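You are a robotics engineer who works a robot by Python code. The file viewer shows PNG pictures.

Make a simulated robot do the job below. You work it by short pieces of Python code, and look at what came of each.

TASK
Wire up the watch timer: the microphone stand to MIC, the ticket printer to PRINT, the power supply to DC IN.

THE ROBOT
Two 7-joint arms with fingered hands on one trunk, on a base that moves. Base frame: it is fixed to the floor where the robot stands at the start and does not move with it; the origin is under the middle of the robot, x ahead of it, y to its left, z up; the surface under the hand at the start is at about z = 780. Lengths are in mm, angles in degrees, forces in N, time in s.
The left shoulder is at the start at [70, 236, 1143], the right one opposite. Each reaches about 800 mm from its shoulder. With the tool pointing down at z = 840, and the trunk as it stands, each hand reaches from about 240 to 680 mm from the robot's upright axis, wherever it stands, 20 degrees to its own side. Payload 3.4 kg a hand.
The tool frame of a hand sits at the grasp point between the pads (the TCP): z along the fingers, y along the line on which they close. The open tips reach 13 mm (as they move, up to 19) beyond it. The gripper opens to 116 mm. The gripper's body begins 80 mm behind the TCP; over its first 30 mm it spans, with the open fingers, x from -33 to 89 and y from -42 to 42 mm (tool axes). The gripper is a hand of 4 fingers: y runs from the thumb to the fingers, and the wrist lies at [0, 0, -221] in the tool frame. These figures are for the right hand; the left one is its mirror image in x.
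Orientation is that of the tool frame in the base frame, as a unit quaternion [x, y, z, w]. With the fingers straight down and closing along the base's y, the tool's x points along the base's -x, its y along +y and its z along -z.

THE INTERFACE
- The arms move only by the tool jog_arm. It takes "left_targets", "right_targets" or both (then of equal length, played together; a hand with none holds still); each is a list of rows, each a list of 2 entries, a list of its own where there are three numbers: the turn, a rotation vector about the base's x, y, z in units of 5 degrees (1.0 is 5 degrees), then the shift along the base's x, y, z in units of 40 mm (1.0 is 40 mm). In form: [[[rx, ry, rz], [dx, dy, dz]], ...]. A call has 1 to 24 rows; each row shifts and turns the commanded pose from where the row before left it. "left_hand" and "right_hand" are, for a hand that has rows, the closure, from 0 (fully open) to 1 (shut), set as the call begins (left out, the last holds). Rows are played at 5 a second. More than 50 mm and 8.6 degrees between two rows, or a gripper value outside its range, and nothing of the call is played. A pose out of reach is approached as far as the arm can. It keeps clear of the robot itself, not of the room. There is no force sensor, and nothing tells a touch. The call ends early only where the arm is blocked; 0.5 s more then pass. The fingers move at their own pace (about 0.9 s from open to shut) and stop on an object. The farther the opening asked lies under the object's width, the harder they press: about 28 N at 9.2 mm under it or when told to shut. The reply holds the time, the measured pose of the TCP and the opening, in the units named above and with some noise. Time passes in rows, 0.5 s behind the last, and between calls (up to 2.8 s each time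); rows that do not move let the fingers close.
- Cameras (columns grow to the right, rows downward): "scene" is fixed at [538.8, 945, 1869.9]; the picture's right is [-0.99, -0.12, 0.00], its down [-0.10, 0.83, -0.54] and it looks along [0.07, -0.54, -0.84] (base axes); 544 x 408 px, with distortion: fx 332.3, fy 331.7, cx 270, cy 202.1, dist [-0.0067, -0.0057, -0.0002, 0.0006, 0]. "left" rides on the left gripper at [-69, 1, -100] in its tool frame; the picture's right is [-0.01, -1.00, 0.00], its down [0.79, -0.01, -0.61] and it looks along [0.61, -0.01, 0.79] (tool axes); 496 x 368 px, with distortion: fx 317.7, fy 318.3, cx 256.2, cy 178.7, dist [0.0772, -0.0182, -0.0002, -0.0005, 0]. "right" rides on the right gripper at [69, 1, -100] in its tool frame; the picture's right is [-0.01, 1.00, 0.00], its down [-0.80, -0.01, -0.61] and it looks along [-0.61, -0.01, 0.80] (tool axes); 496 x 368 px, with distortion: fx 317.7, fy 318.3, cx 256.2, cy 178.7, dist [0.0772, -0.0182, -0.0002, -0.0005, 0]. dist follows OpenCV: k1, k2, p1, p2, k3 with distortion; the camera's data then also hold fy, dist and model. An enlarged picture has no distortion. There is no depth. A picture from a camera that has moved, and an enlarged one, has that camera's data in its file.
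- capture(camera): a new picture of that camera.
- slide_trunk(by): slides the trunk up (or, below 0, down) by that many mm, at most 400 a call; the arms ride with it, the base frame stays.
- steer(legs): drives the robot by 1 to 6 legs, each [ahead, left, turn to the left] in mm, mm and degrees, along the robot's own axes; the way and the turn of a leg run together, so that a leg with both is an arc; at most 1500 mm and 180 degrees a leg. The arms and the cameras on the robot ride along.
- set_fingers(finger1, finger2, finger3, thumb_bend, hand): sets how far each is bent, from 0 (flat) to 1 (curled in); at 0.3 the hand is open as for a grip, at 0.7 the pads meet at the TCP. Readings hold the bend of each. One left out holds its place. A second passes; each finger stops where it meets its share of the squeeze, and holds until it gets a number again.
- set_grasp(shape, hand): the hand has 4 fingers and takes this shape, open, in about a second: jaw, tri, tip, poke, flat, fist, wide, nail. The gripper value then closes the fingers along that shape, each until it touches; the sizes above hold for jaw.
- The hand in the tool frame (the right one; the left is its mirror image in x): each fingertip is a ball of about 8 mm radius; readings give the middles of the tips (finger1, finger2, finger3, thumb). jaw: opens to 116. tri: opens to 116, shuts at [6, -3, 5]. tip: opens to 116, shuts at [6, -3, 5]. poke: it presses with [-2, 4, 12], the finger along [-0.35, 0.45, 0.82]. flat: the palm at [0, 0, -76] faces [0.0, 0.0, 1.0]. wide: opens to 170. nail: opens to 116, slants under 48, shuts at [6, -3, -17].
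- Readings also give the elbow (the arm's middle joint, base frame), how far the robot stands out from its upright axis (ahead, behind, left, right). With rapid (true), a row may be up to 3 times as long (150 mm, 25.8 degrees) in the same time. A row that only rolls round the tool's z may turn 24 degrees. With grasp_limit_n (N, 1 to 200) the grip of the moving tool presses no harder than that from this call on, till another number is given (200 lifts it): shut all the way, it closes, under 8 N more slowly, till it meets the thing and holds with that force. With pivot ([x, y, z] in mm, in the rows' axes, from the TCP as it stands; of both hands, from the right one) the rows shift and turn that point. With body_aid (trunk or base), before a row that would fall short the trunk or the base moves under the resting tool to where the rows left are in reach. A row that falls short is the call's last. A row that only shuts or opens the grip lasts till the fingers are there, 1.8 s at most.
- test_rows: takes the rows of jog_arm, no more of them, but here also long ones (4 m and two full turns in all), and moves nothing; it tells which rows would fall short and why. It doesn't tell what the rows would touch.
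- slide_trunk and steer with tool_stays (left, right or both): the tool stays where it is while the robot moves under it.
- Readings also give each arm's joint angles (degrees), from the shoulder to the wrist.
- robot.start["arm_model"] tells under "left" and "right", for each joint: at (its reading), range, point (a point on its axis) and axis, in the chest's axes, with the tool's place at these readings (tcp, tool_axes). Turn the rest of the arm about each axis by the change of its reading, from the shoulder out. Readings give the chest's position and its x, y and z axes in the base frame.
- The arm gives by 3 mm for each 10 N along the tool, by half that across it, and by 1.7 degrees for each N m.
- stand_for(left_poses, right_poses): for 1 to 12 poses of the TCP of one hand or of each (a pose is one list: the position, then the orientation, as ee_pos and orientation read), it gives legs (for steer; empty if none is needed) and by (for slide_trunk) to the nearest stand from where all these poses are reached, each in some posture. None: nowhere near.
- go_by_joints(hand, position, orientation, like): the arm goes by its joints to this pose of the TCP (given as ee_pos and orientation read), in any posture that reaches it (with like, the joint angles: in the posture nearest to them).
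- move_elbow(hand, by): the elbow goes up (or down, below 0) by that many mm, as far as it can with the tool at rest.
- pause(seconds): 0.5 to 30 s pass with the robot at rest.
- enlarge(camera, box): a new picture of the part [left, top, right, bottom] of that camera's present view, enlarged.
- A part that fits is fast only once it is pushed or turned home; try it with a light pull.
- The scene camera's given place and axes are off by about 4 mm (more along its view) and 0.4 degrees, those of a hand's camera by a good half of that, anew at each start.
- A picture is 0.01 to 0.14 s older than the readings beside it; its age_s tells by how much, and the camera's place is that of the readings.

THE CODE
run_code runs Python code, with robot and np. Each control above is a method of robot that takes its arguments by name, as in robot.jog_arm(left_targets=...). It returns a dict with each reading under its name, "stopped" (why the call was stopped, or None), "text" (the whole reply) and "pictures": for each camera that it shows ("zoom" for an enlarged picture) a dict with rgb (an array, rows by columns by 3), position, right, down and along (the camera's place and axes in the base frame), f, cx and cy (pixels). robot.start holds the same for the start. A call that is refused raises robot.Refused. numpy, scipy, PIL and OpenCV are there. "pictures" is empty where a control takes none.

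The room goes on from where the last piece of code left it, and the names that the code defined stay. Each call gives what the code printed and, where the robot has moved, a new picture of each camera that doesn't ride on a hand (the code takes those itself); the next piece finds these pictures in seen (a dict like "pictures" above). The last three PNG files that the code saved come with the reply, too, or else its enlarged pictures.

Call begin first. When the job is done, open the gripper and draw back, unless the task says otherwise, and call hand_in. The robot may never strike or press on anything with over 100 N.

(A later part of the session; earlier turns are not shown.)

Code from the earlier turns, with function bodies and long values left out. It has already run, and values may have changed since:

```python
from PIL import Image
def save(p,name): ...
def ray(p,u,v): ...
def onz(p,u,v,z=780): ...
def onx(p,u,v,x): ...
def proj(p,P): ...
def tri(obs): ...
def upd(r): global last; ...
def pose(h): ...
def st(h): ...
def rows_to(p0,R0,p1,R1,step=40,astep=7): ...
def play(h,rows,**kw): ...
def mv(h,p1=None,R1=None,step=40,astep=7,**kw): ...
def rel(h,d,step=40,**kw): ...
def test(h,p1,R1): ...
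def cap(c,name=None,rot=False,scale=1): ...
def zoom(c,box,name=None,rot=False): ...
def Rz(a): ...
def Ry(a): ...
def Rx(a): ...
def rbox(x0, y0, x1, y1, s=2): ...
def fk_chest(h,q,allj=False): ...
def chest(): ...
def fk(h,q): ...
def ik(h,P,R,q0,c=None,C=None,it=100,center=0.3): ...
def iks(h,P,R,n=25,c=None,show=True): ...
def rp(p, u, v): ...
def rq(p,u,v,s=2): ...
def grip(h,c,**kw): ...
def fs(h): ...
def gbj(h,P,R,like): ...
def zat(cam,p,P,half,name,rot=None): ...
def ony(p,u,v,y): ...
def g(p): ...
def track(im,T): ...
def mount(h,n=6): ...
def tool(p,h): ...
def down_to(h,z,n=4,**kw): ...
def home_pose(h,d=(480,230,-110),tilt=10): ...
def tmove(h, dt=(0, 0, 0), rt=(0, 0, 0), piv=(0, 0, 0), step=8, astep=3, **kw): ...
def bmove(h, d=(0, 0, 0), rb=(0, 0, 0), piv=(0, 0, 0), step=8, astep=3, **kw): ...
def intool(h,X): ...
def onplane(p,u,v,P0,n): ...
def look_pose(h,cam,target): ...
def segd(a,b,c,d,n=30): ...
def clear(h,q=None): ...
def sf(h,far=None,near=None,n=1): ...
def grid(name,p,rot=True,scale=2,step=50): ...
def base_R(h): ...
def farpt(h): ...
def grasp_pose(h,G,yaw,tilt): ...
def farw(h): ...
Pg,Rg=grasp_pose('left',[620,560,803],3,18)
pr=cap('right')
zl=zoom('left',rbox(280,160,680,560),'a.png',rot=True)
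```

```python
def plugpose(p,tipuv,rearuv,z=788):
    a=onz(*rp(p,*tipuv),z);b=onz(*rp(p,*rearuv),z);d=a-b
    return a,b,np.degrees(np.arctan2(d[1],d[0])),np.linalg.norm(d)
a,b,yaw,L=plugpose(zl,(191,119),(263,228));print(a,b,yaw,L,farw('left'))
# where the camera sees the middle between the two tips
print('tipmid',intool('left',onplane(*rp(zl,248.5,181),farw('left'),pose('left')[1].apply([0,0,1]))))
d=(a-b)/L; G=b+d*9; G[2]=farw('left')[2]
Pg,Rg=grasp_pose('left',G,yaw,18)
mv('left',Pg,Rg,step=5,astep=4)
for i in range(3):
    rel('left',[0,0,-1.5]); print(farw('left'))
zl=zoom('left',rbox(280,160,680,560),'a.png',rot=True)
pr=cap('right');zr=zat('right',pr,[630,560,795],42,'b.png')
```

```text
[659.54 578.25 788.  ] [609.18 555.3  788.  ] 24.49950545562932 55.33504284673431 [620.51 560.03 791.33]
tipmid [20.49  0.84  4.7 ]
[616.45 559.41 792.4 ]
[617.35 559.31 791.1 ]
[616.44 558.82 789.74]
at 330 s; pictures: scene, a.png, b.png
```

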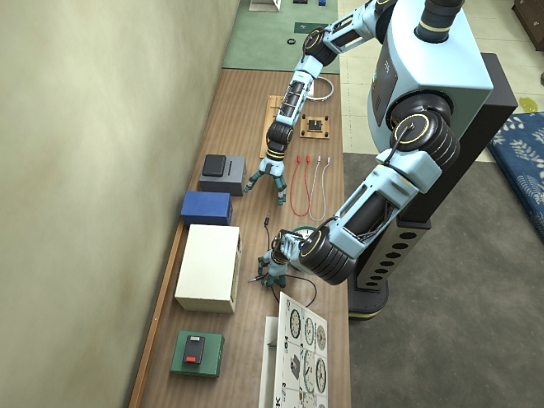

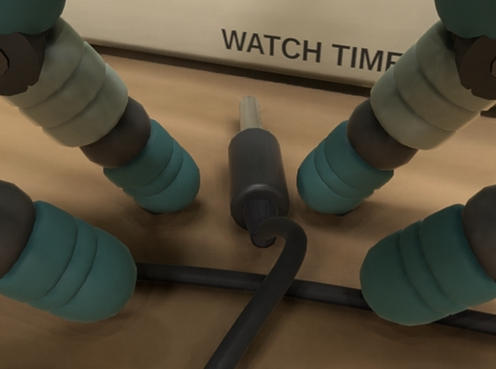

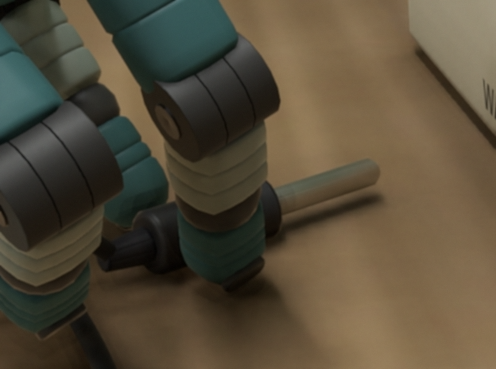

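```python
tmove('left',[0,2.3,0],[0,0,-3],farpt('left'))
sf('left',far=0.68); fs('left')
rel('left',[0,0,12],step=4)
Pg,Rg=grasp_pose('left',[630,567,822],2.8,18)
mv('left',Pg,Rg,step=10,astep=5); st('left'); print(clear('left')); fs('left')
mv('right',*look_pose('right',[615,290,880],[690,568,822]),step=20)
zl=zoom('left',rbox(360,180,600,420),'a.png',rot=True)
pr=cap('right'); zr=zat('right',pr,[665,568,820],42,'b.png')
```

```text
left fingers gap 39.5 bend [0.59, 0.63, 0.6, 0.48] tips [[-18.8, 26.4, -13.9], [19.2, 17.7, 6.0], [18.7, -22.7, 5.4], [-18.9, -26.4, -14.3]]
left t 334.4 pos [611.2 566.9 819.8] x [0.95 0.05 0.31] y [ 0.05 -1.    0.  ] z [ 0.31  0.01 -0.95] gap 39.5 
  J [54.3, 49.2, -123.2, 87.4, 17.6, -31.7, 8.7] elbow [457.9, 695.6, 1296.2] base [234.1, 265.8, 0.5] chestz 1422.1
{'upper': 266, 'elbow': 266, 'fore': 102, 'hand': 118, 'cam': 193}
left fingers gap 39.5 bend [0.59, 0.63, 0.6, 0.48] tips [[-18.8, 26.4, -13.9], [19.2, 17.7, 6.0], [18.7, -22.7, 5.4], [-18.9, -26.4, -14.3]]
at 336 s; pictures: scene, a.png, b.png
```

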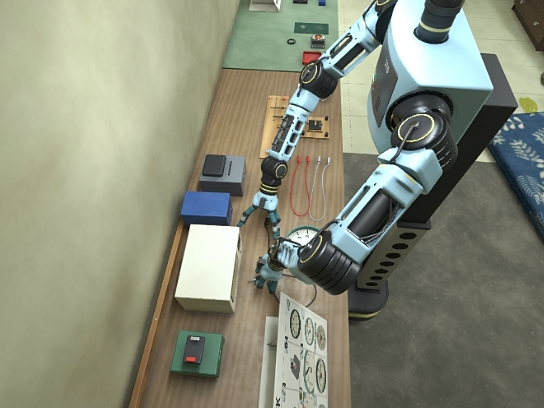

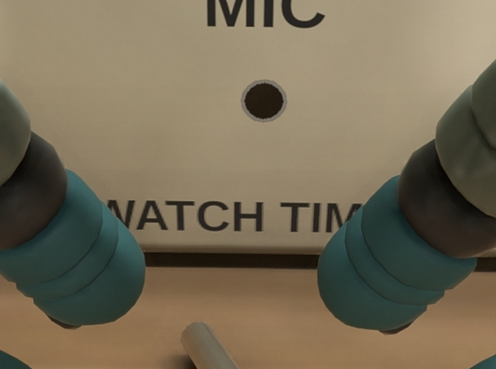

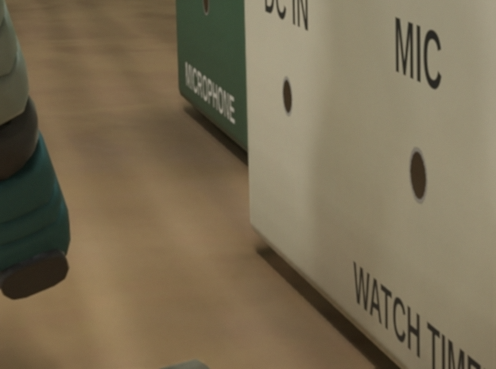

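```python
sf('left',far=0.61)
Pg,Rg=grasp_pose('left',[617,558,805],27,18)
mv('left',Pg,Rg,step=10,astep=5); fs('left')
zl=zoom('left',rbox(280,200,680,600),'a.png',rot=True)
zr=zat('right',pr,[630,560,795],42,'b.png')
```

```text
left fingers gap 39.5 bend [0.59, 0.61, 0.61, 0.48] tips [[-18.8, 26.4, -13.9], [18.8, 21.0, 4.8], [19.7, -21.0, 4.3], [-18.9, -26.4, -14.3]]
at 339 s; pictures: scene, a.png, b.png
```

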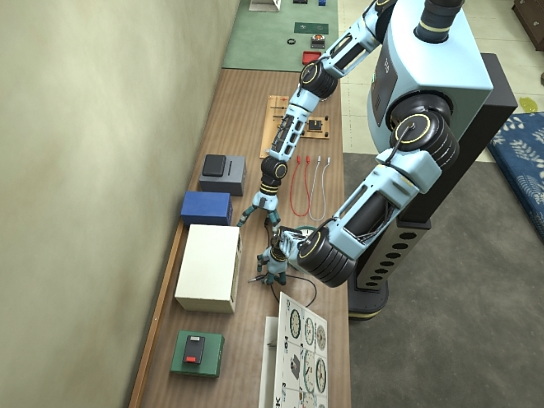

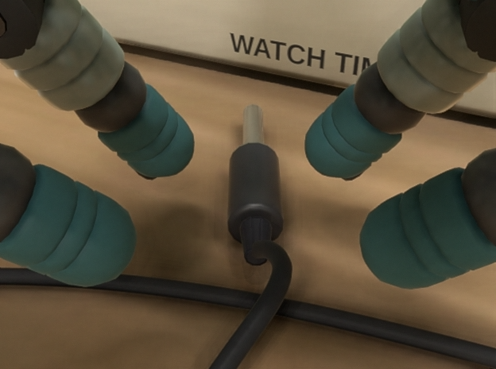

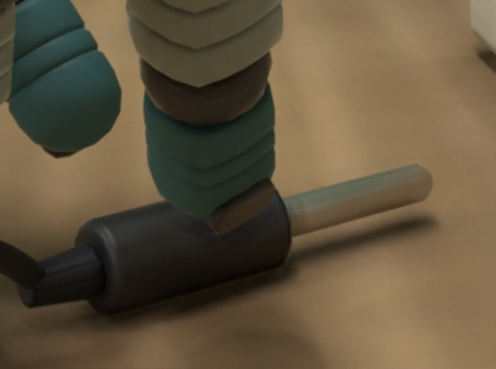

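```python
tmove('left',[0,1.5,0])
rel('left',[0,0,794-farw('left')[2]],step=5); print(farw('left'))
rel('left',[0,0,791.3-farw('left')[2]],step=5); print(farw('left'))
zr=zat('right',pr,[630,560,795],42,'c.png')
sf('left',far=0.68); fs('left')
zl=zoom('left',rbox(280,160,680,560),'a.png',rot=True)
zr=zat('right',pr,[630,560,795],42,'b.png')
```

```text
[615.71 557.54 793.96]
[617.68 558.68 790.8 ]
left fingers gap 39.5 bend [0.59, 0.67, 0.63, 0.48] tips [[-18.8, 26.4, -13.9], [18.8, 13.4, 5.3], [19.5, -18.2, 5.8], [-18.9, -26.4, -14.3]]
at 343 s; pictures: scene, c.png, a.png, b.png
```

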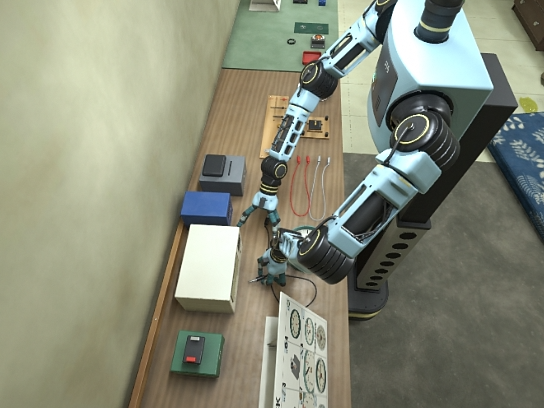

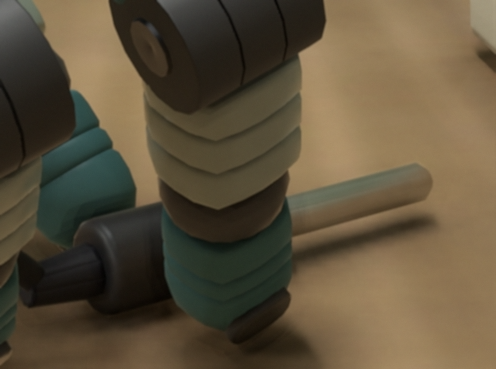

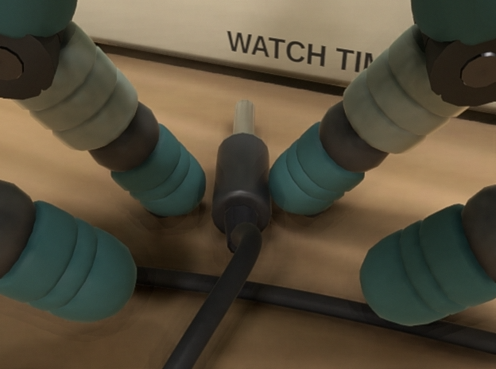

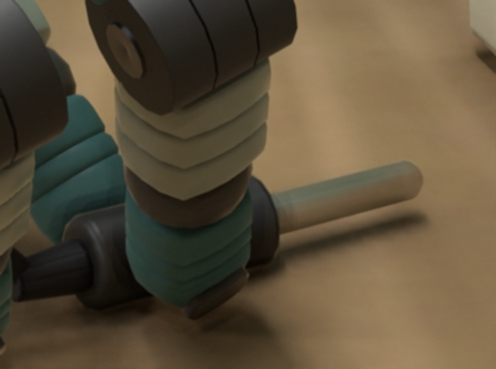

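```python
P,R=pose('left'); ax=R.apply([1,0,0]); ax[2]=0
rel('left',-2*ax+[0,0,1.2]); print(farw('left'))
sf('left',far=0.68); fs('left')
zl=zoom('left',rbox(280,160,680,560),'a.png',rot=True)
zr=zat('right',pr,[630,560,795],42,'b.png')
```

```text
[615.91 555.64 791.82]
left fingers gap 39.5 bend [0.59, 0.67, 0.66, 0.48] tips [[-18.8, 26.4, -13.9], [18.3, 12.4, 5.3], [19.2, -13.2, 5.3], [-18.9, -26.4, -14.3]]
at 345 s; pictures: scene, a.png, b.png
```

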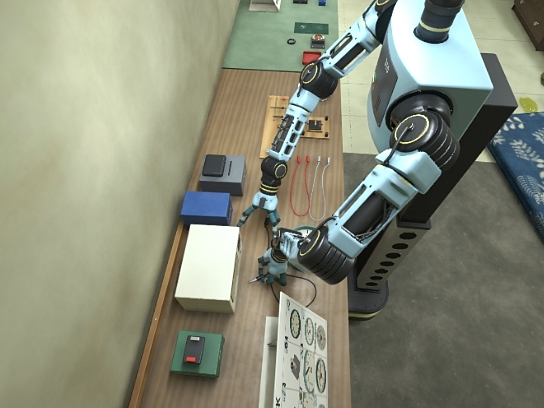

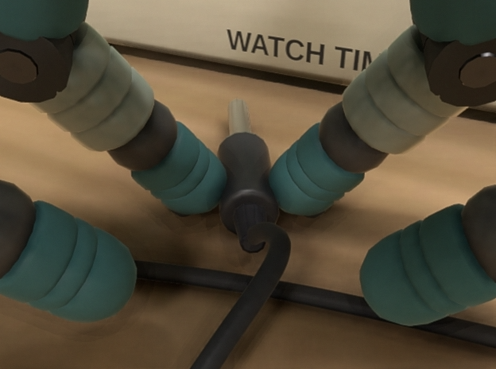

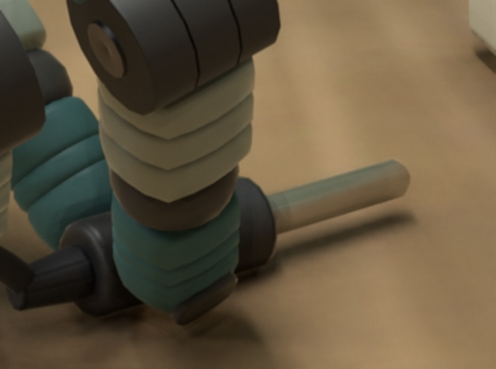

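```python
rel('left',[0,0,12],step=4)
Pg,Rg=grasp_pose('left',[628,565,823],-1,18)
mv('left',Pg,Rg,step=10,astep=5); st('left'); print(clear('left')); fs('left')
zl=zoom('left',rbox(360,180,600,420),'a.png',rot=True)
zr=zat('right',pr,[668,568,820],52,'b.png')
```

```text
left t 347.6 pos [608.6 565.3 821.3] x [ 0.95 -0.01  0.31] y [-0.01 -1.    0.  ] z [ 0.31 -0.01 -0.95] gap 39.5 
  J [56.0, 48.9, -125.7, 87.8, 17.1, -30.1, 6.8] elbow [457.4, 695.1, 1298.1] base [234.1, 265.8, 0.5] chestz 1421.9
{'upper': 267, 'elbow': 267, 'fore': 102, 'hand': 117, 'cam': 190}
left fingers gap 39.5 bend [0.59, 0.67, 0.66, 0.48] tips [[-18.8, 26.4, -13.9], [18.3, 12.4, 5.3], [19.2, -13.2, 5.3], [-18.9, -26.4, -14.3]]
at 348 s; pictures: scene, a.png, b.png
```

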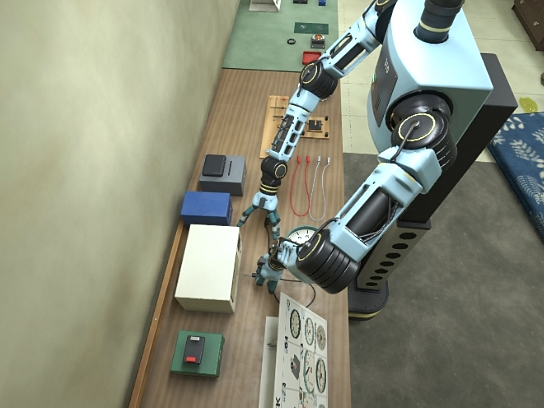

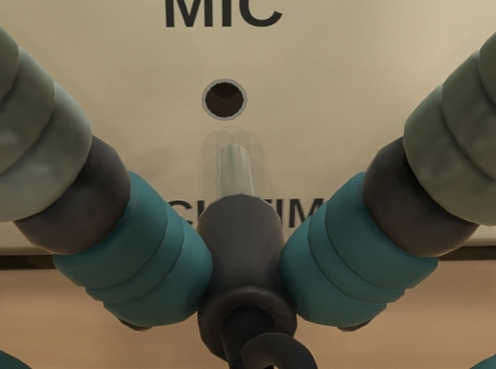

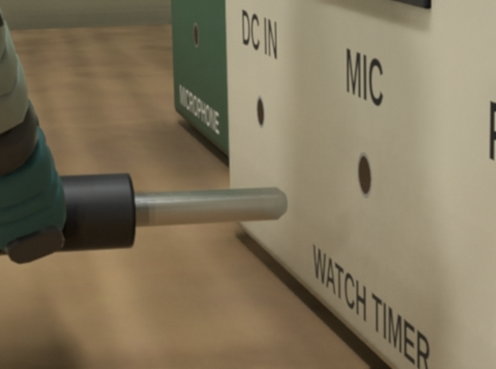

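```python
from PIL import ImageDraw
def show(name,p,rot=True,s=2,marks=(),stretch=True):
    a=np.asarray(p['rgb']).astype(np.float32)
    if rot:a=a[::-1,::-1]
    if stretch:
        lo,hi=np.percentile(a,[0.5,99.7]); a=np.clip((a-lo)/(hi-lo),0,1)**0.85*255
    im=Image.fromarray(a.astype(np.uint8)).resize((a.shape[1]*s,a.shape[0]*s),Image.BICUBIC)
    d=ImageDraw.Draw(im);H,W=a.shape[:2]
    for X in marks:
        u,v=proj(p,X)
        if rot:u,v=W-1-u,H-1-v
        u=(u+.5)*s-.5;v=(v+.5)*s-.5
        d.line([u-6,v,u+6,v],fill=(255,0,255));d.line([u,v-6,u,v+6],fill=(255,0,255))
    im.save(name)
def r2(p,u,v,s=2,rot=True):
    H,W=p['rgb'].shape[:2];u=(u+.5)/s-.5;v=(v+.5)/s-.5
    return (p,W-1-u,H-1-v) if rot else (p,u,v)
show('a.png',zl);show('b.png',zr)
```

```text
at 348 s; pictures: a.png, b.png
```

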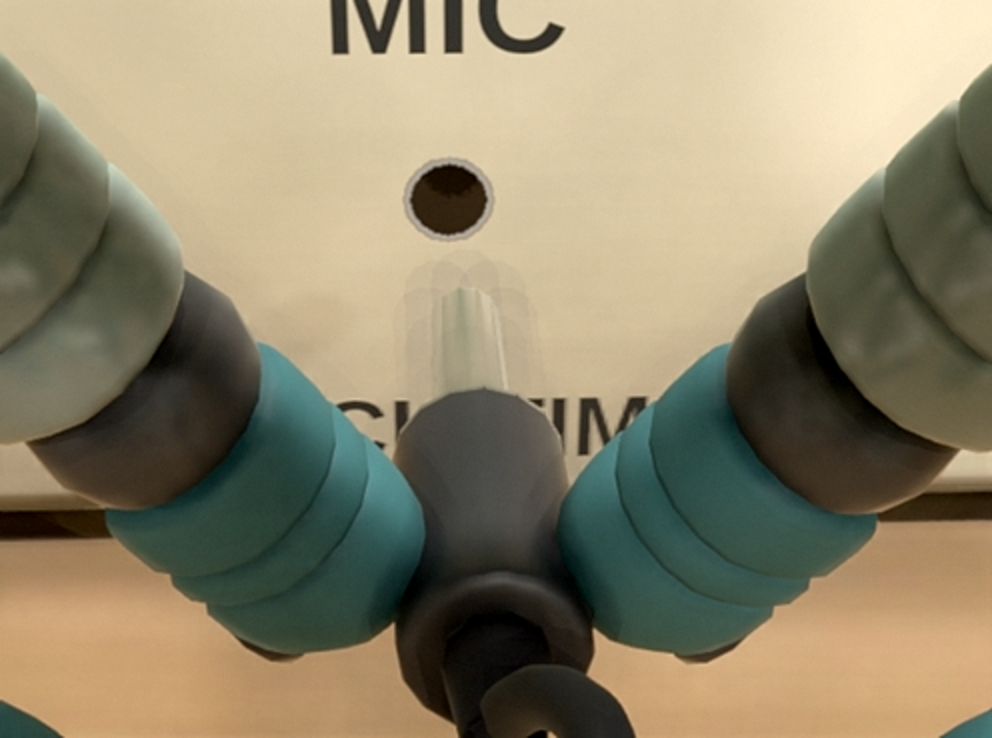

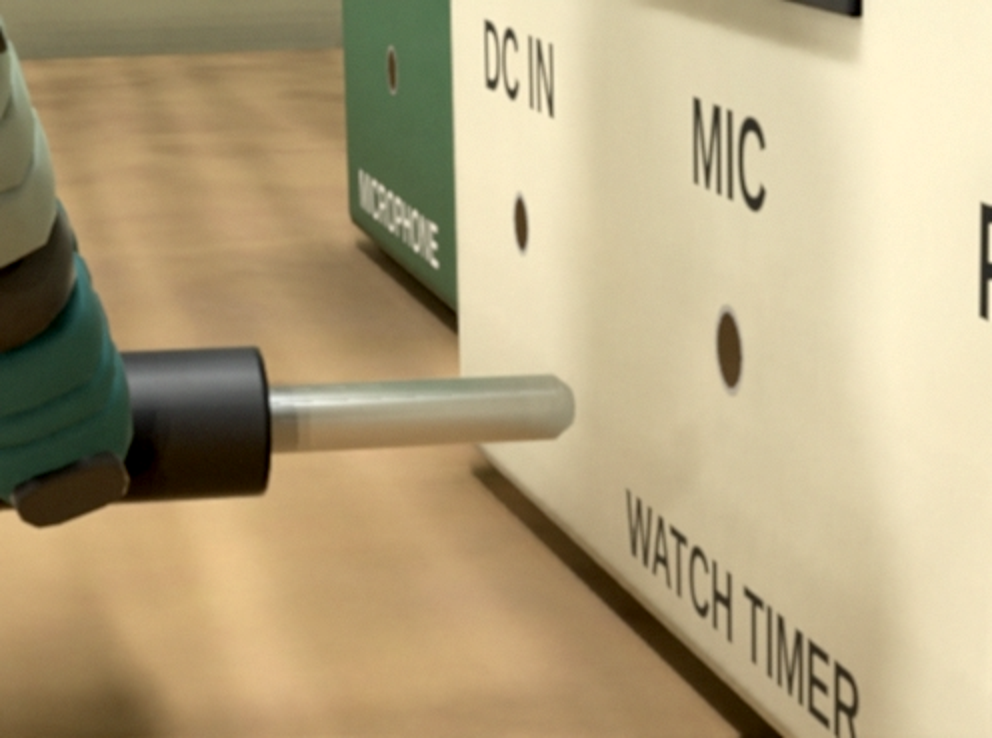

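```python
def axis2(l1,l2,r1,r2_):
    # l1,l2: two points on the axis in one picture, r1 (tip), r2_ in the other
    o,d1=ray(*l1);_,d2=ray(*l2);n=np.cross(d1,d2);n/=np.linalg.norm(n)
    A=onplane(*r1,o,n);B=onplane(*r2_,o,n);return A,B
def offs(tip,back,sock,yawf):
    n=Rz(yawf).apply([1,0,0]);l=Rz(yawf).apply([0,1,0]);d=tip-back;d=d/np.linalg.norm(d)
    e=sock-tip
    out=dict(gap=e@n,dy=e@l,dz=e[2],yaw=np.degrees(np.arctan2(d[1],d[0]))-yawf,pitch=np.degrees(np.arcsin(d[2])))
    print({k:round(float(v),2) for k,v in out.items()});return out
A,B=axis2(r2(zl,466,315),r2(zl,495,648),r2(zr,570,405),r2(zr,100,427))
sk,e=tri([r2(zl,449,199),r2(zr,729,349)]);print(A,B,sk,e)
o=offs(A,B,sk,2.8); print('tip in tool',intool('left',A), 'tip seen left',proj(zl,A))
```

```text
[675.7  566.09 815.71] [631.51 564.27 817.03] [692.25 567.83 820.45] [0.69, 0.69]
{'gap': 16.61, 'dy': 0.93, 'dz': 4.74, 'yaw': -0.45, 'pitch': -1.72}
tip in tool [62.05 -1.77 26.11] tip seen left [261.67 204.07]
at 348 s; pictures: none, as the robot has not moved
```

```python
def fmove(h,yawf,fwd=0,dy=0,dz=0,dyaw=0,dpitch=0,piv=(0,0,0),step=5,**kw):
    F=Rz(yawf); rb=(Rz(dyaw)*F*Ry(-dpitch)*F.inv()).as_rotvec(degrees=True)
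    return bmove(h,F.apply([fwd,dy,dz]),rb,piv,step=step,**kw)
tipT=intool('left',A)
fmove('left',2.8,12,0.9,4.7,0.3,1.5,tipT)
def views(n=''):
    global zl,zr
    zl=zoom('left',rbox(400,210,570,380)); zr=zat('right',pr,sk+[-12,0,0],42)
    show('a.png',zl);show('b.png',zr)
views(); fs('left')
```

```text
Traceback (most recent call last):
  File "code71", line 11, in <module>
    views(); fs('left')
    ~~~~~^^
  File "code71", line 9, in views
    zl=zoom('left',rbox(400,210,570,380)); zr=zat('right',pr,sk+[-12,0,0],42)
                                              ~~~^^^^^^^^^^^^^^^^^^^^^^^^^^^^
TypeError: zat() missing 1 required positional argument: 'name'
at 349 s; pictures: scene, 455_zoom.png
```

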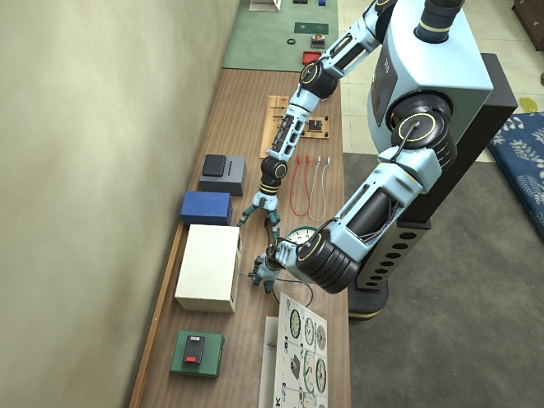

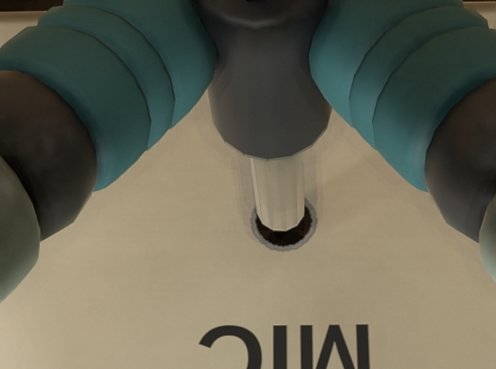

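```python
def views(n=''):
    global zl,zr
    zl=zoom('left',rbox(400,230,570,400)); zr=zat('right',pr,sk+[-12,0,0],42,None)
    show('a.png',zl);show('b.png',zr)
views(); fs('left')
```

```text
left fingers gap 39.5 bend [0.59, 0.67, 0.66, 0.48] tips [[-18.8, 26.4, -13.9], [18.3, 12.4, 5.3], [19.2, -13.2, 5.3], [-18.9, -26.4, -14.3]]
at 349 s; pictures: a.png, b.png
```

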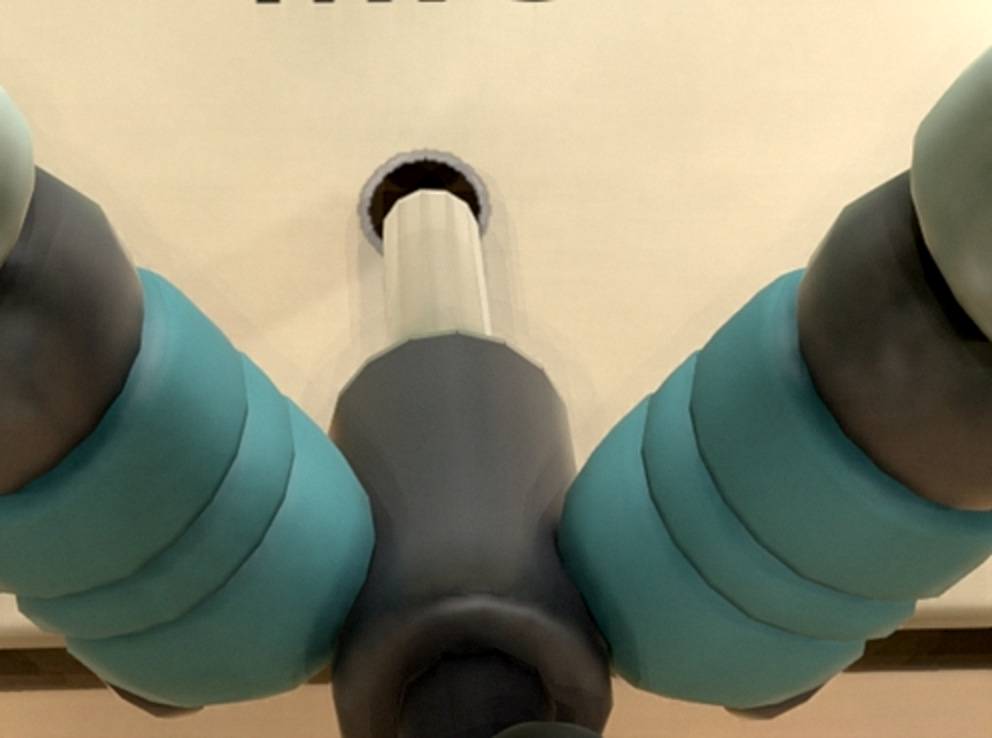

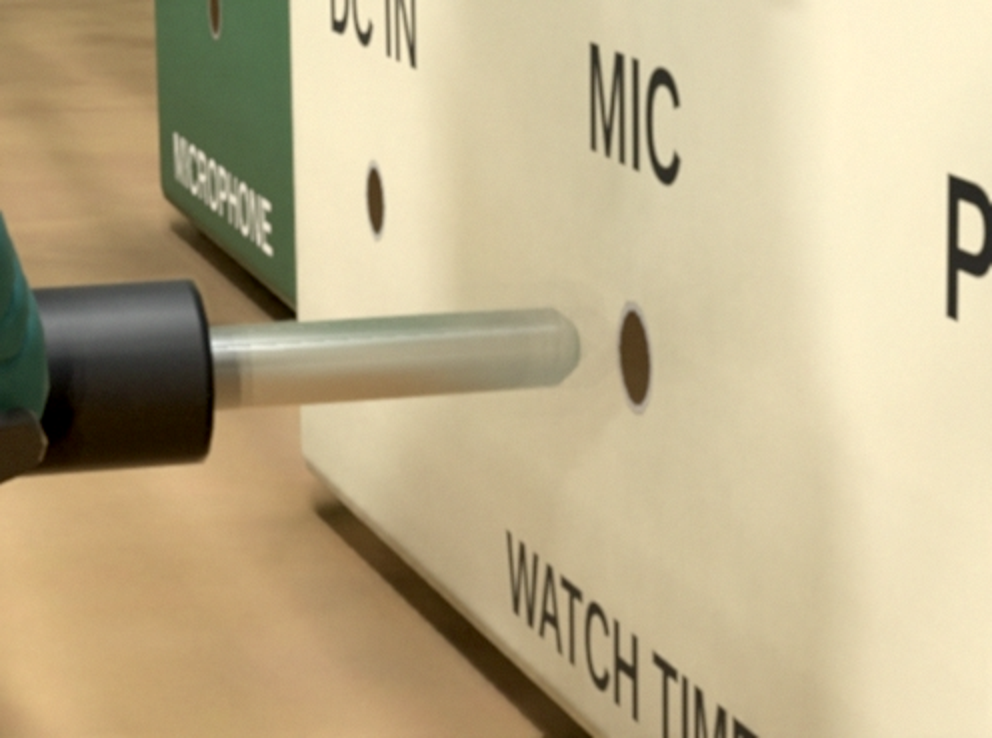

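```python
A,B=axis2(r2(zl,432,230),r2(zl,472,690),r2(zr,574,346),r2(zr,100,373))
sk,e=tri([r2(zl,425,208),r2(zr,635,357)]);print(A,B,sk,e)
o=offs(A,B,sk,2.8)
fmove('left',2.8,2,o['dy'],o['dz'],step=3)
fmove('left',2.8,10,step=2)
views(); fs('left'); st('left')
```

```text
[687.26 568.04 820.84] [650.19 566.28 821.41] [692.46 568.56 819.86] [0.34, 0.34]
{'gap': 5.22, 'dy': 0.27, 'dz': -0.97, 'yaw': -0.08, 'pitch': -0.88}
left fingers gap 39.5 bend [0.59, 0.67, 0.66, 0.48] tips [[-18.8, 26.4, -13.9], [18.3, 12.4, 5.3], [19.2, -13.2, 5.3], [-18.9, -26.4, -14.3]]
left t 350.4 pos [632.  567.  824.9] x [ 0.94 -0.01  0.33] y [-0.01 -1.    0.  ] z [ 0.33 -0.01 -0.94] gap 39.5 
  J [57.0, 47.7, -125.2, 85.0, 18.9, -28.9, 5.7] elbow [465.0, 688.6, 1293.6] base [234.1, 265.8, 0.5] chestz 1421.9
at 350 s; pictures: scene, a.png, b.png
```

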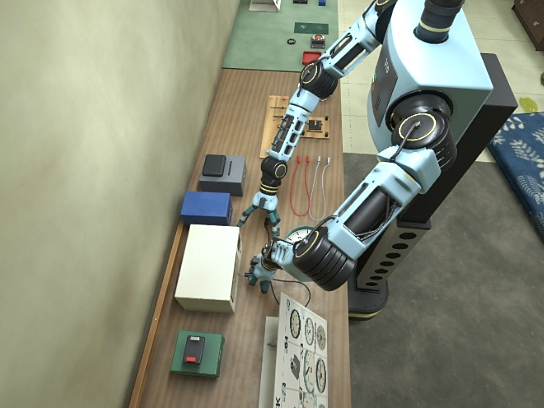

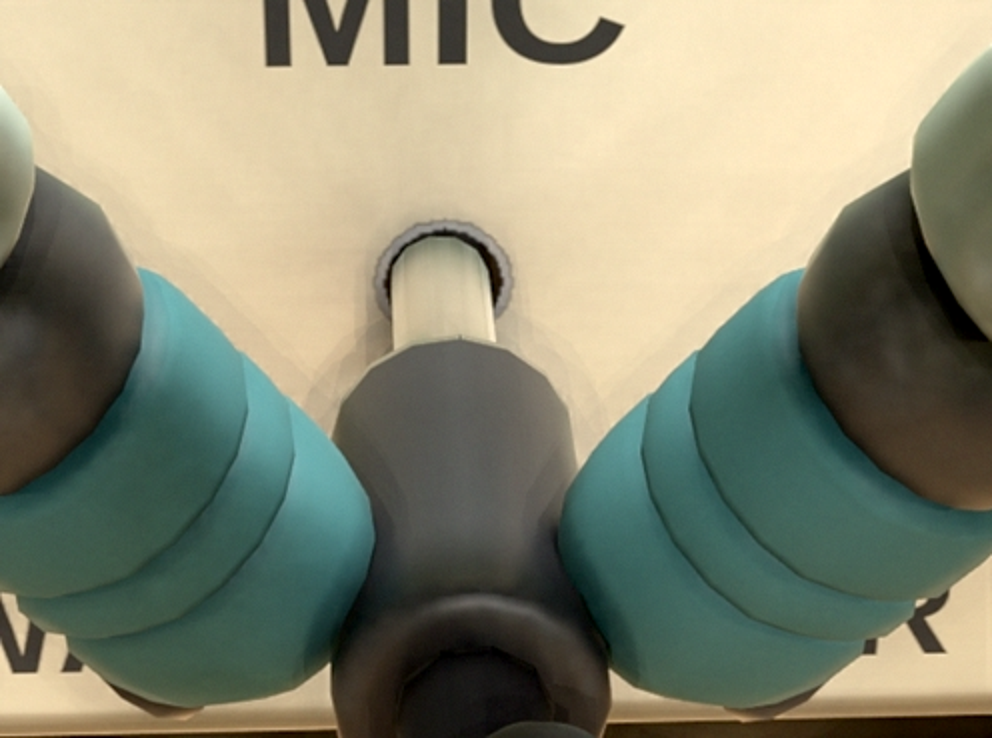

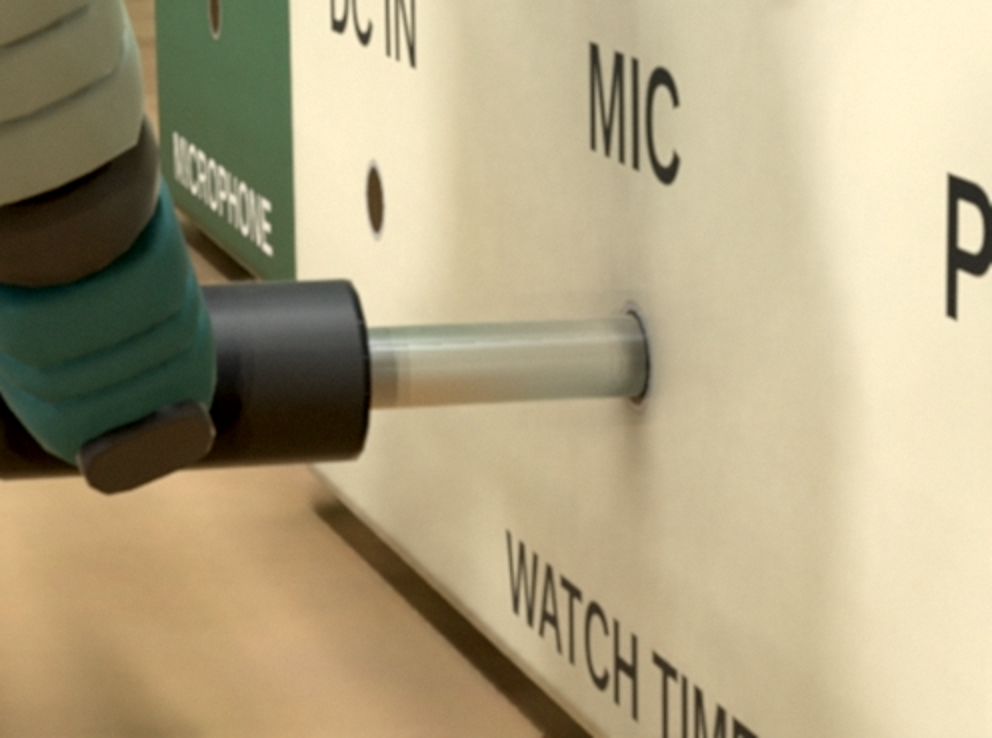

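```python
fmove('left',2.8,14,0,-0.5,step=2)
views(); fs('left'); st('left')
```

```text
left fingers gap 39.5 bend [0.59, 0.69, 0.68, 0.48] tips [[-18.8, 26.4, -13.9], [18.5, 9.8, 3.6], [18.8, -11.1, 4.3], [-18.9, -26.4, -14.3]]
left t 352.3 pos [643.9 568.5 823.2] x [ 0.94 -0.01  0.34] y [-0.01 -1.    0.  ] z [ 0.34 -0.   -0.94] gap 39.5 
  J [58.0, 46.0, -125.7, 82.5, 21.8, -27.5, 4.1] elbow [471.2, 686.9, 1296.1] base [234.1, 265.8, 0.5] chestz 1421.8
at 352 s; pictures: scene, a.png, b.png
```

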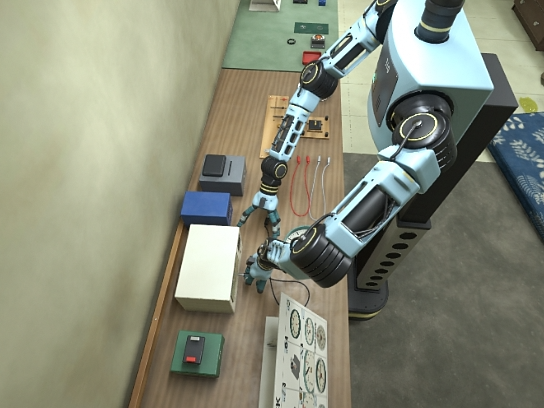

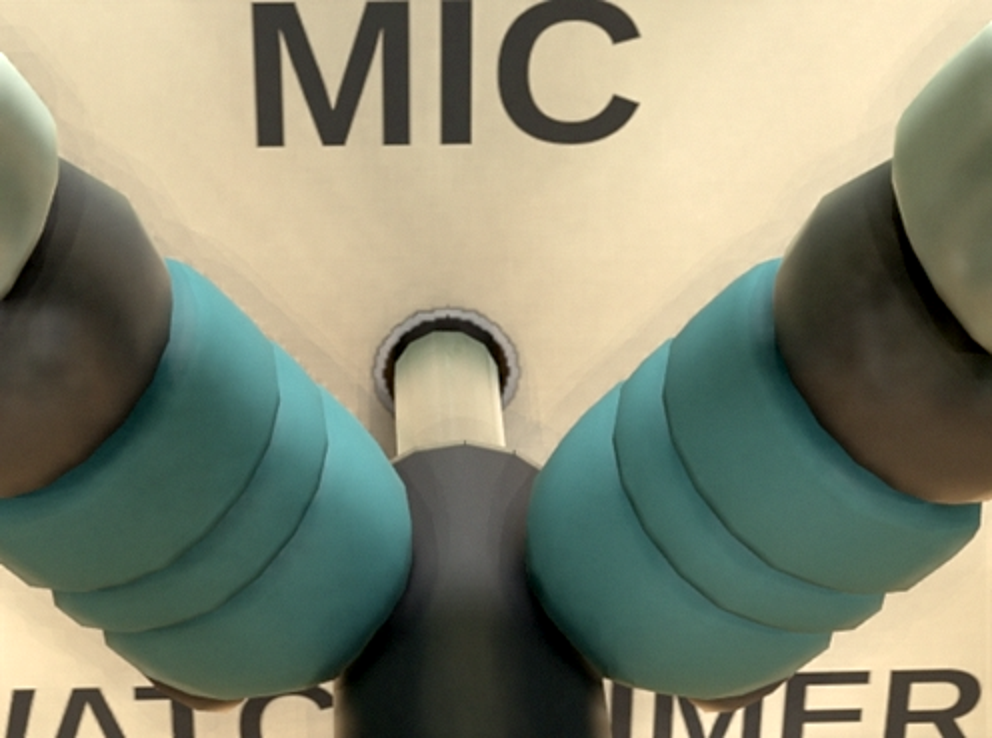

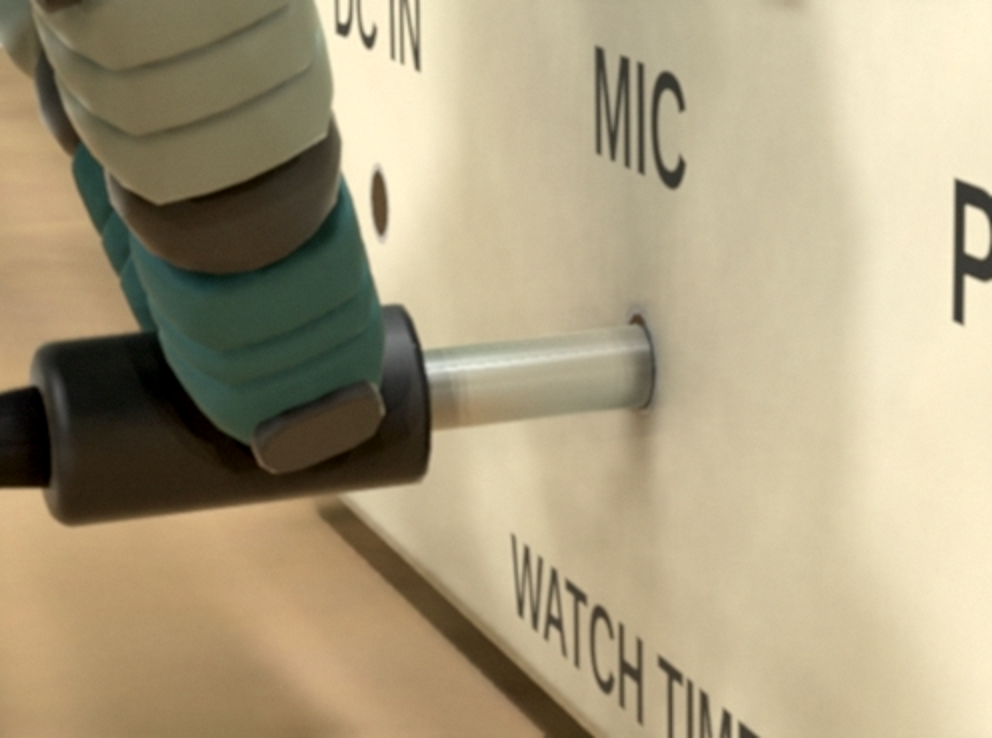

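```python
sf('left',far=0.62)
fmove('left',2.8,-11,0,-7.5,step=4,grasp_limit_n=200)
def views(n=''):
    global zl,zr
    zl=zoom('left',rbox(380,220,590,430)); zr=zat('right',pr,sk+[-24,0,0],50,None)
    show('a.png',zl);show('b.png',zr)
views(); fs('left'); st('left')
```

```text
left fingers gap 39.5 bend [0.59, 0.62, 0.62, 0.48] tips [[-18.8, 26.4, -13.9], [18.9, 20.2, 4.5], [19.6, -19.7, 4.6], [-18.9, -26.4, -14.3]]
left t 354.7 pos [634.6 567.8 813.4] x [ 0.94 -0.01  0.33] y [-0.01 -1.    0.  ] z [ 0.33 -0.   -0.94] gap 39.5 
  J [55.4, 46.0, -124.5, 81.6, 19.0, -27.5, 5.8] elbow [468.2, 681.0, 1290.9] base [234.1, 265.8, 0.5] chestz 1422.1
at 355 s; pictures: scene, a.png, b.png
```

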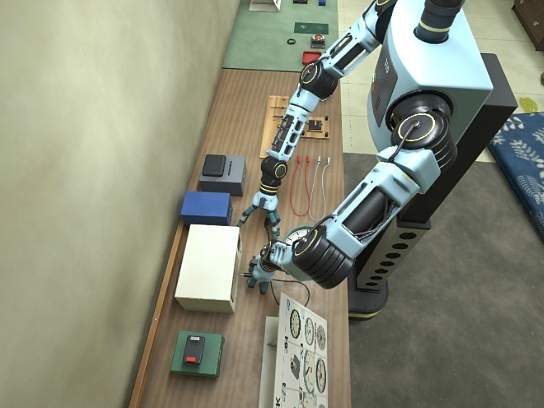

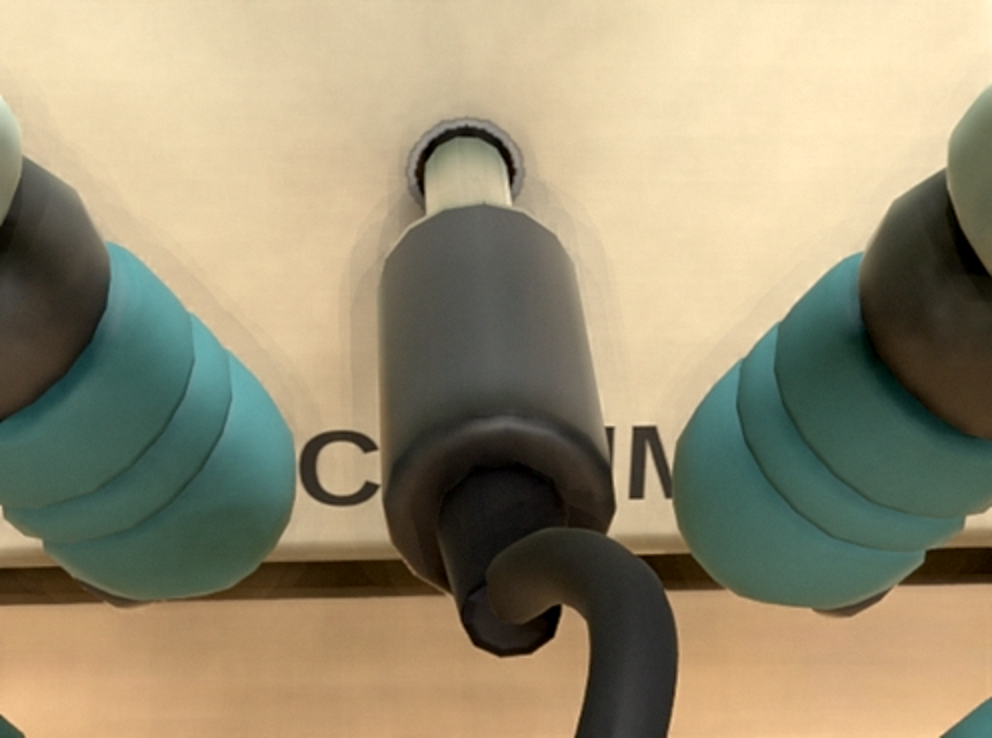

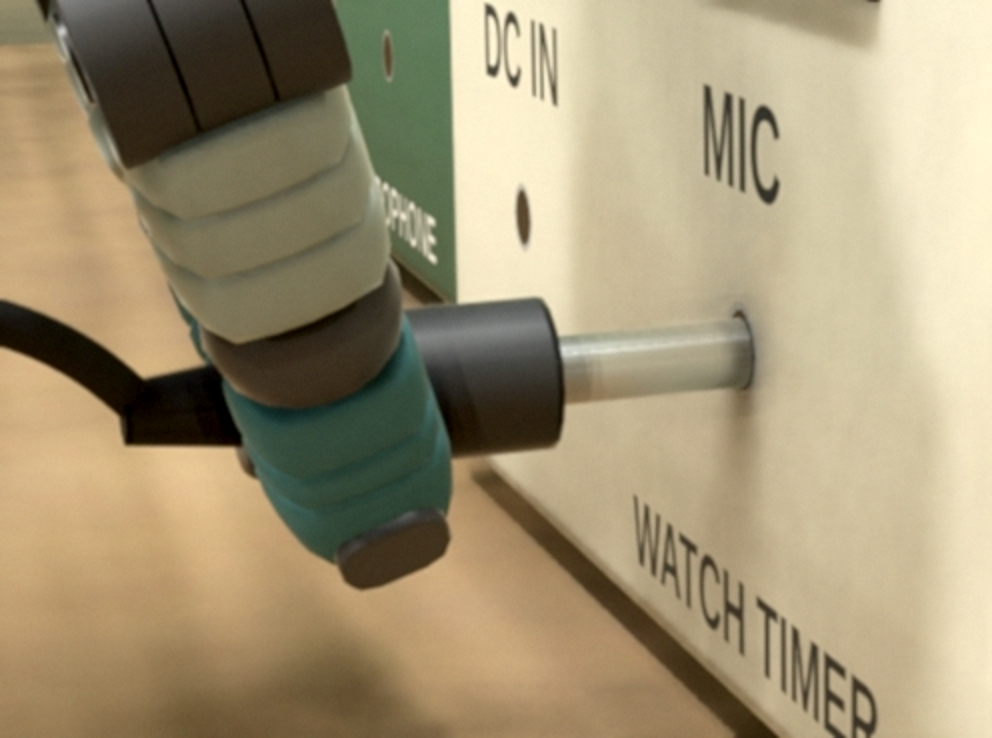

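```python
fmove('left',2.8,1,0,3,step=4)
sf('left',far=0.76); fs('left')
zl=zoom('left',rbox(380,220,590,430)); zr=zat('right',pr,sk+[-24,0,0],50,None); show('c.png',zr)
fmove('left',2.8,10,0,1,step=2)
views(); fs('left'); st('left')
```

```text
left fingers gap 39.5 bend [0.59, 0.67, 0.68, 0.48] tips [[-18.8, 26.4, -13.9], [18.7, 11.4, 3.0], [18.5, -11.7, 3.1], [-18.9, -26.4, -14.3]]
left fingers gap 39.5 bend [0.59, 0.67, 0.68, 0.48] tips [[-18.8, 26.4, -13.9], [19.0, 13.1, 2.6], [18.5, -11.7, 3.1], [-18.9, -26.4, -14.3]]
left t 357.6 pos [643.3 568.  818.8] x [ 0.94 -0.01  0.33] y [-0.01 -1.    0.  ] z [ 0.33 -0.   -0.94] gap 39.5 
  J [57.1, 45.5, -125.4, 81.3, 22.0, -27.1, 3.8] elbow [473.1, 680.3, 1294.1] base [234.0, 265.8, 0.5] chestz 1420.5
at 358 s; pictures: scene, c.png, a.png, b.png
```

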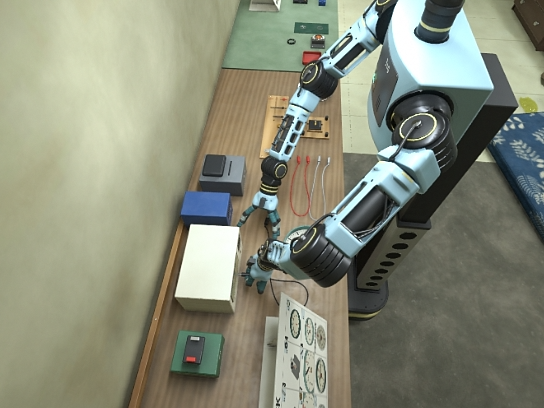

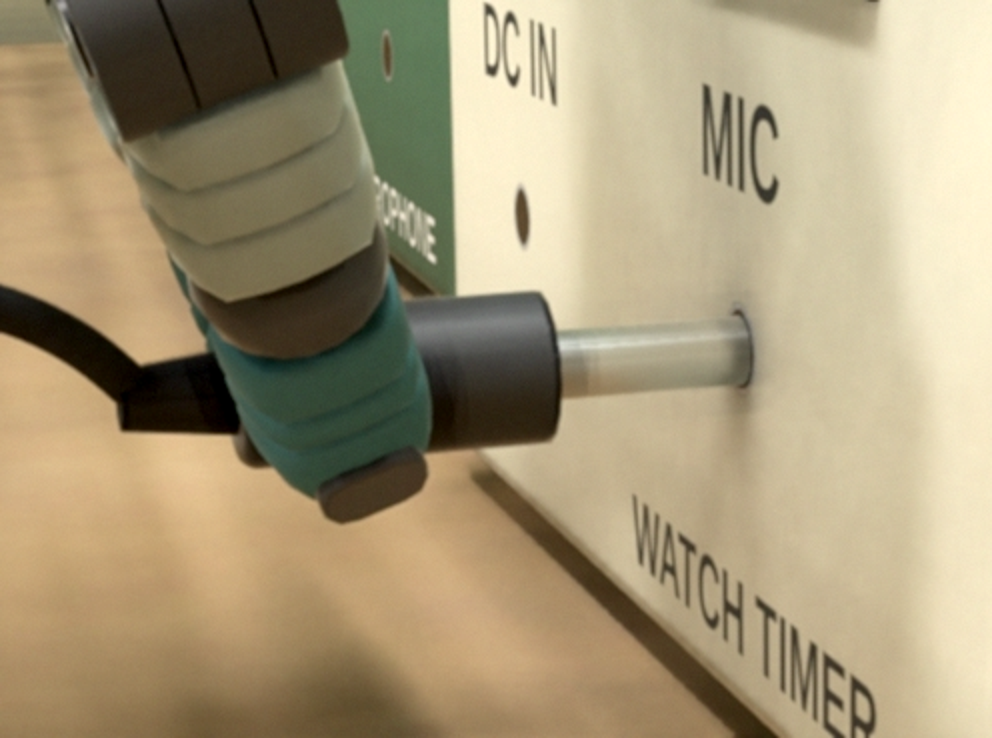

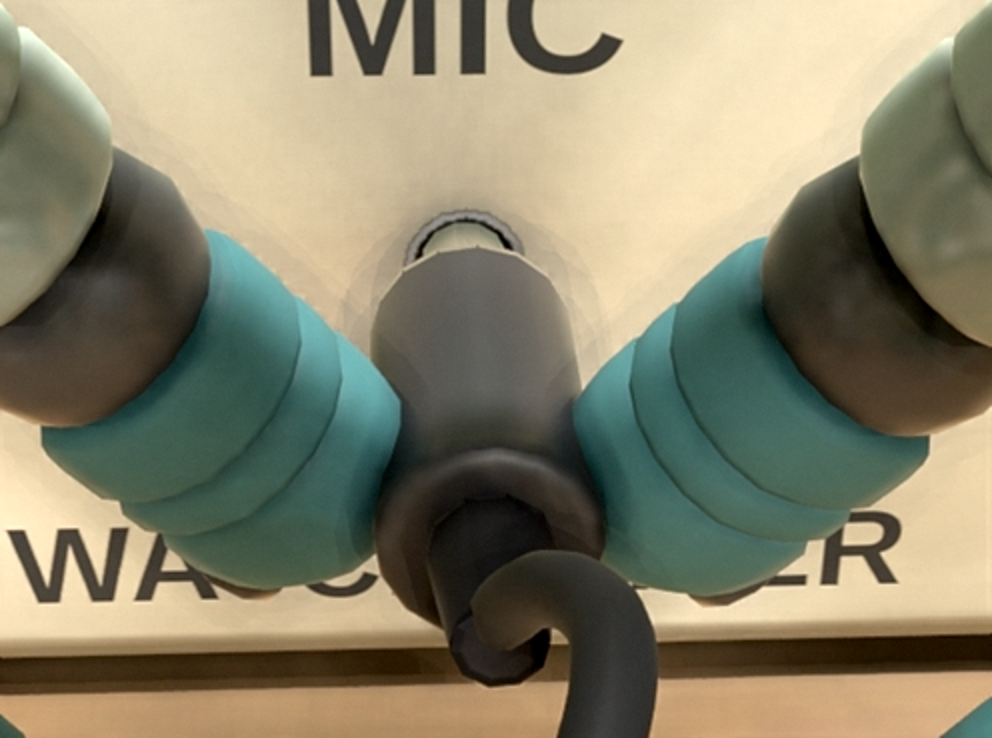

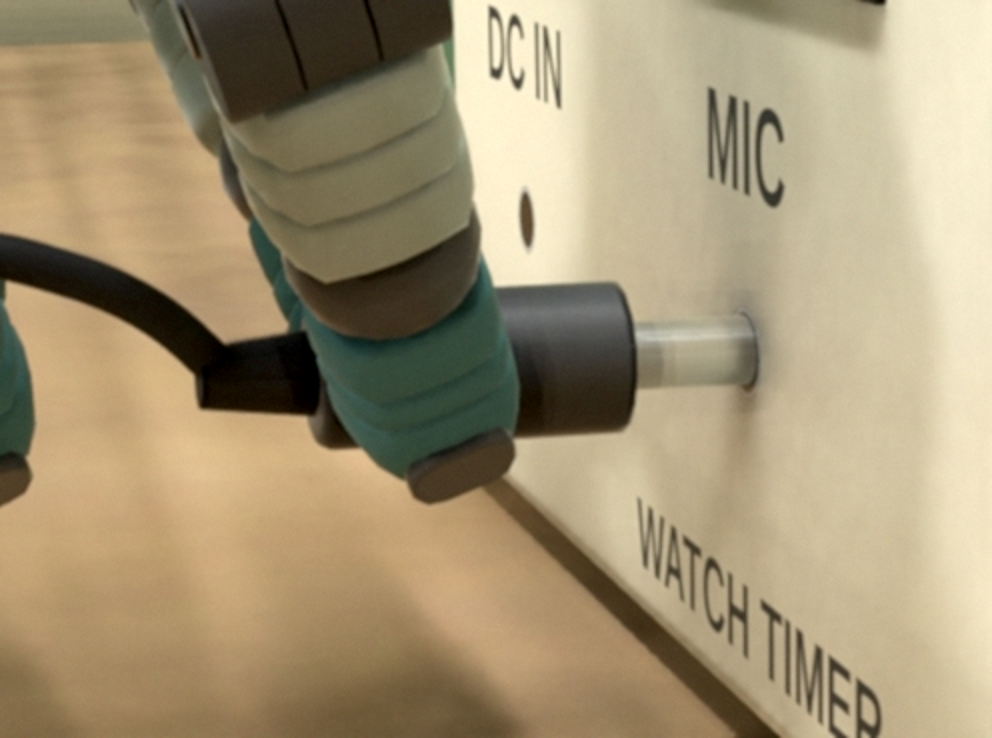

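```python
fmove('left',2.8,8,0,-0.3,step=2); st('left')
zr=zat('right',pr,sk+[-24,0,0],50,None); show('c.png',zr)
fmove('left',2.8,4,0,0,step=1); st('left')
views(); fs('left')
```

```text
left t 359.1 pos [650.  568.2 817.7] x [ 0.94 -0.01  0.33] y [-0.01 -1.    0.  ] z [ 0.33 -0.   -0.94] gap 39.5 
  J [57.6, 44.3, -125.8, 79.5, 23.8, -26.1, 2.7] elbow [477.9, 680.5, 1294.2] base [234.1, 265.8, 0.5] chestz 1420.6
left t 360.1 pos [653.5 569.1 819.4] x [ 0.94 -0.01  0.33] y [-0.01 -1.    0.  ] z [ 0.33 -0.   -0.94] gap 39.5 
  J [58.0, 43.9, -126.1, 78.7, 24.9, -25.6, 2.1] elbow [475.8, 675.3, 1294.6] base [234.1, 265.8, 0.5] chestz 1421.1
left fingers gap 39.5 bend [0.59, 0.67, 0.68, 0.48] tips [[-18.8, 26.4, -13.9], [19.0, 13.1, 2.6], [18.5, -11.7, 3.1], [-18.9, -26.4, -14.3]]
at 360 s; pictures: scene, c.png, a.png, b.png
```

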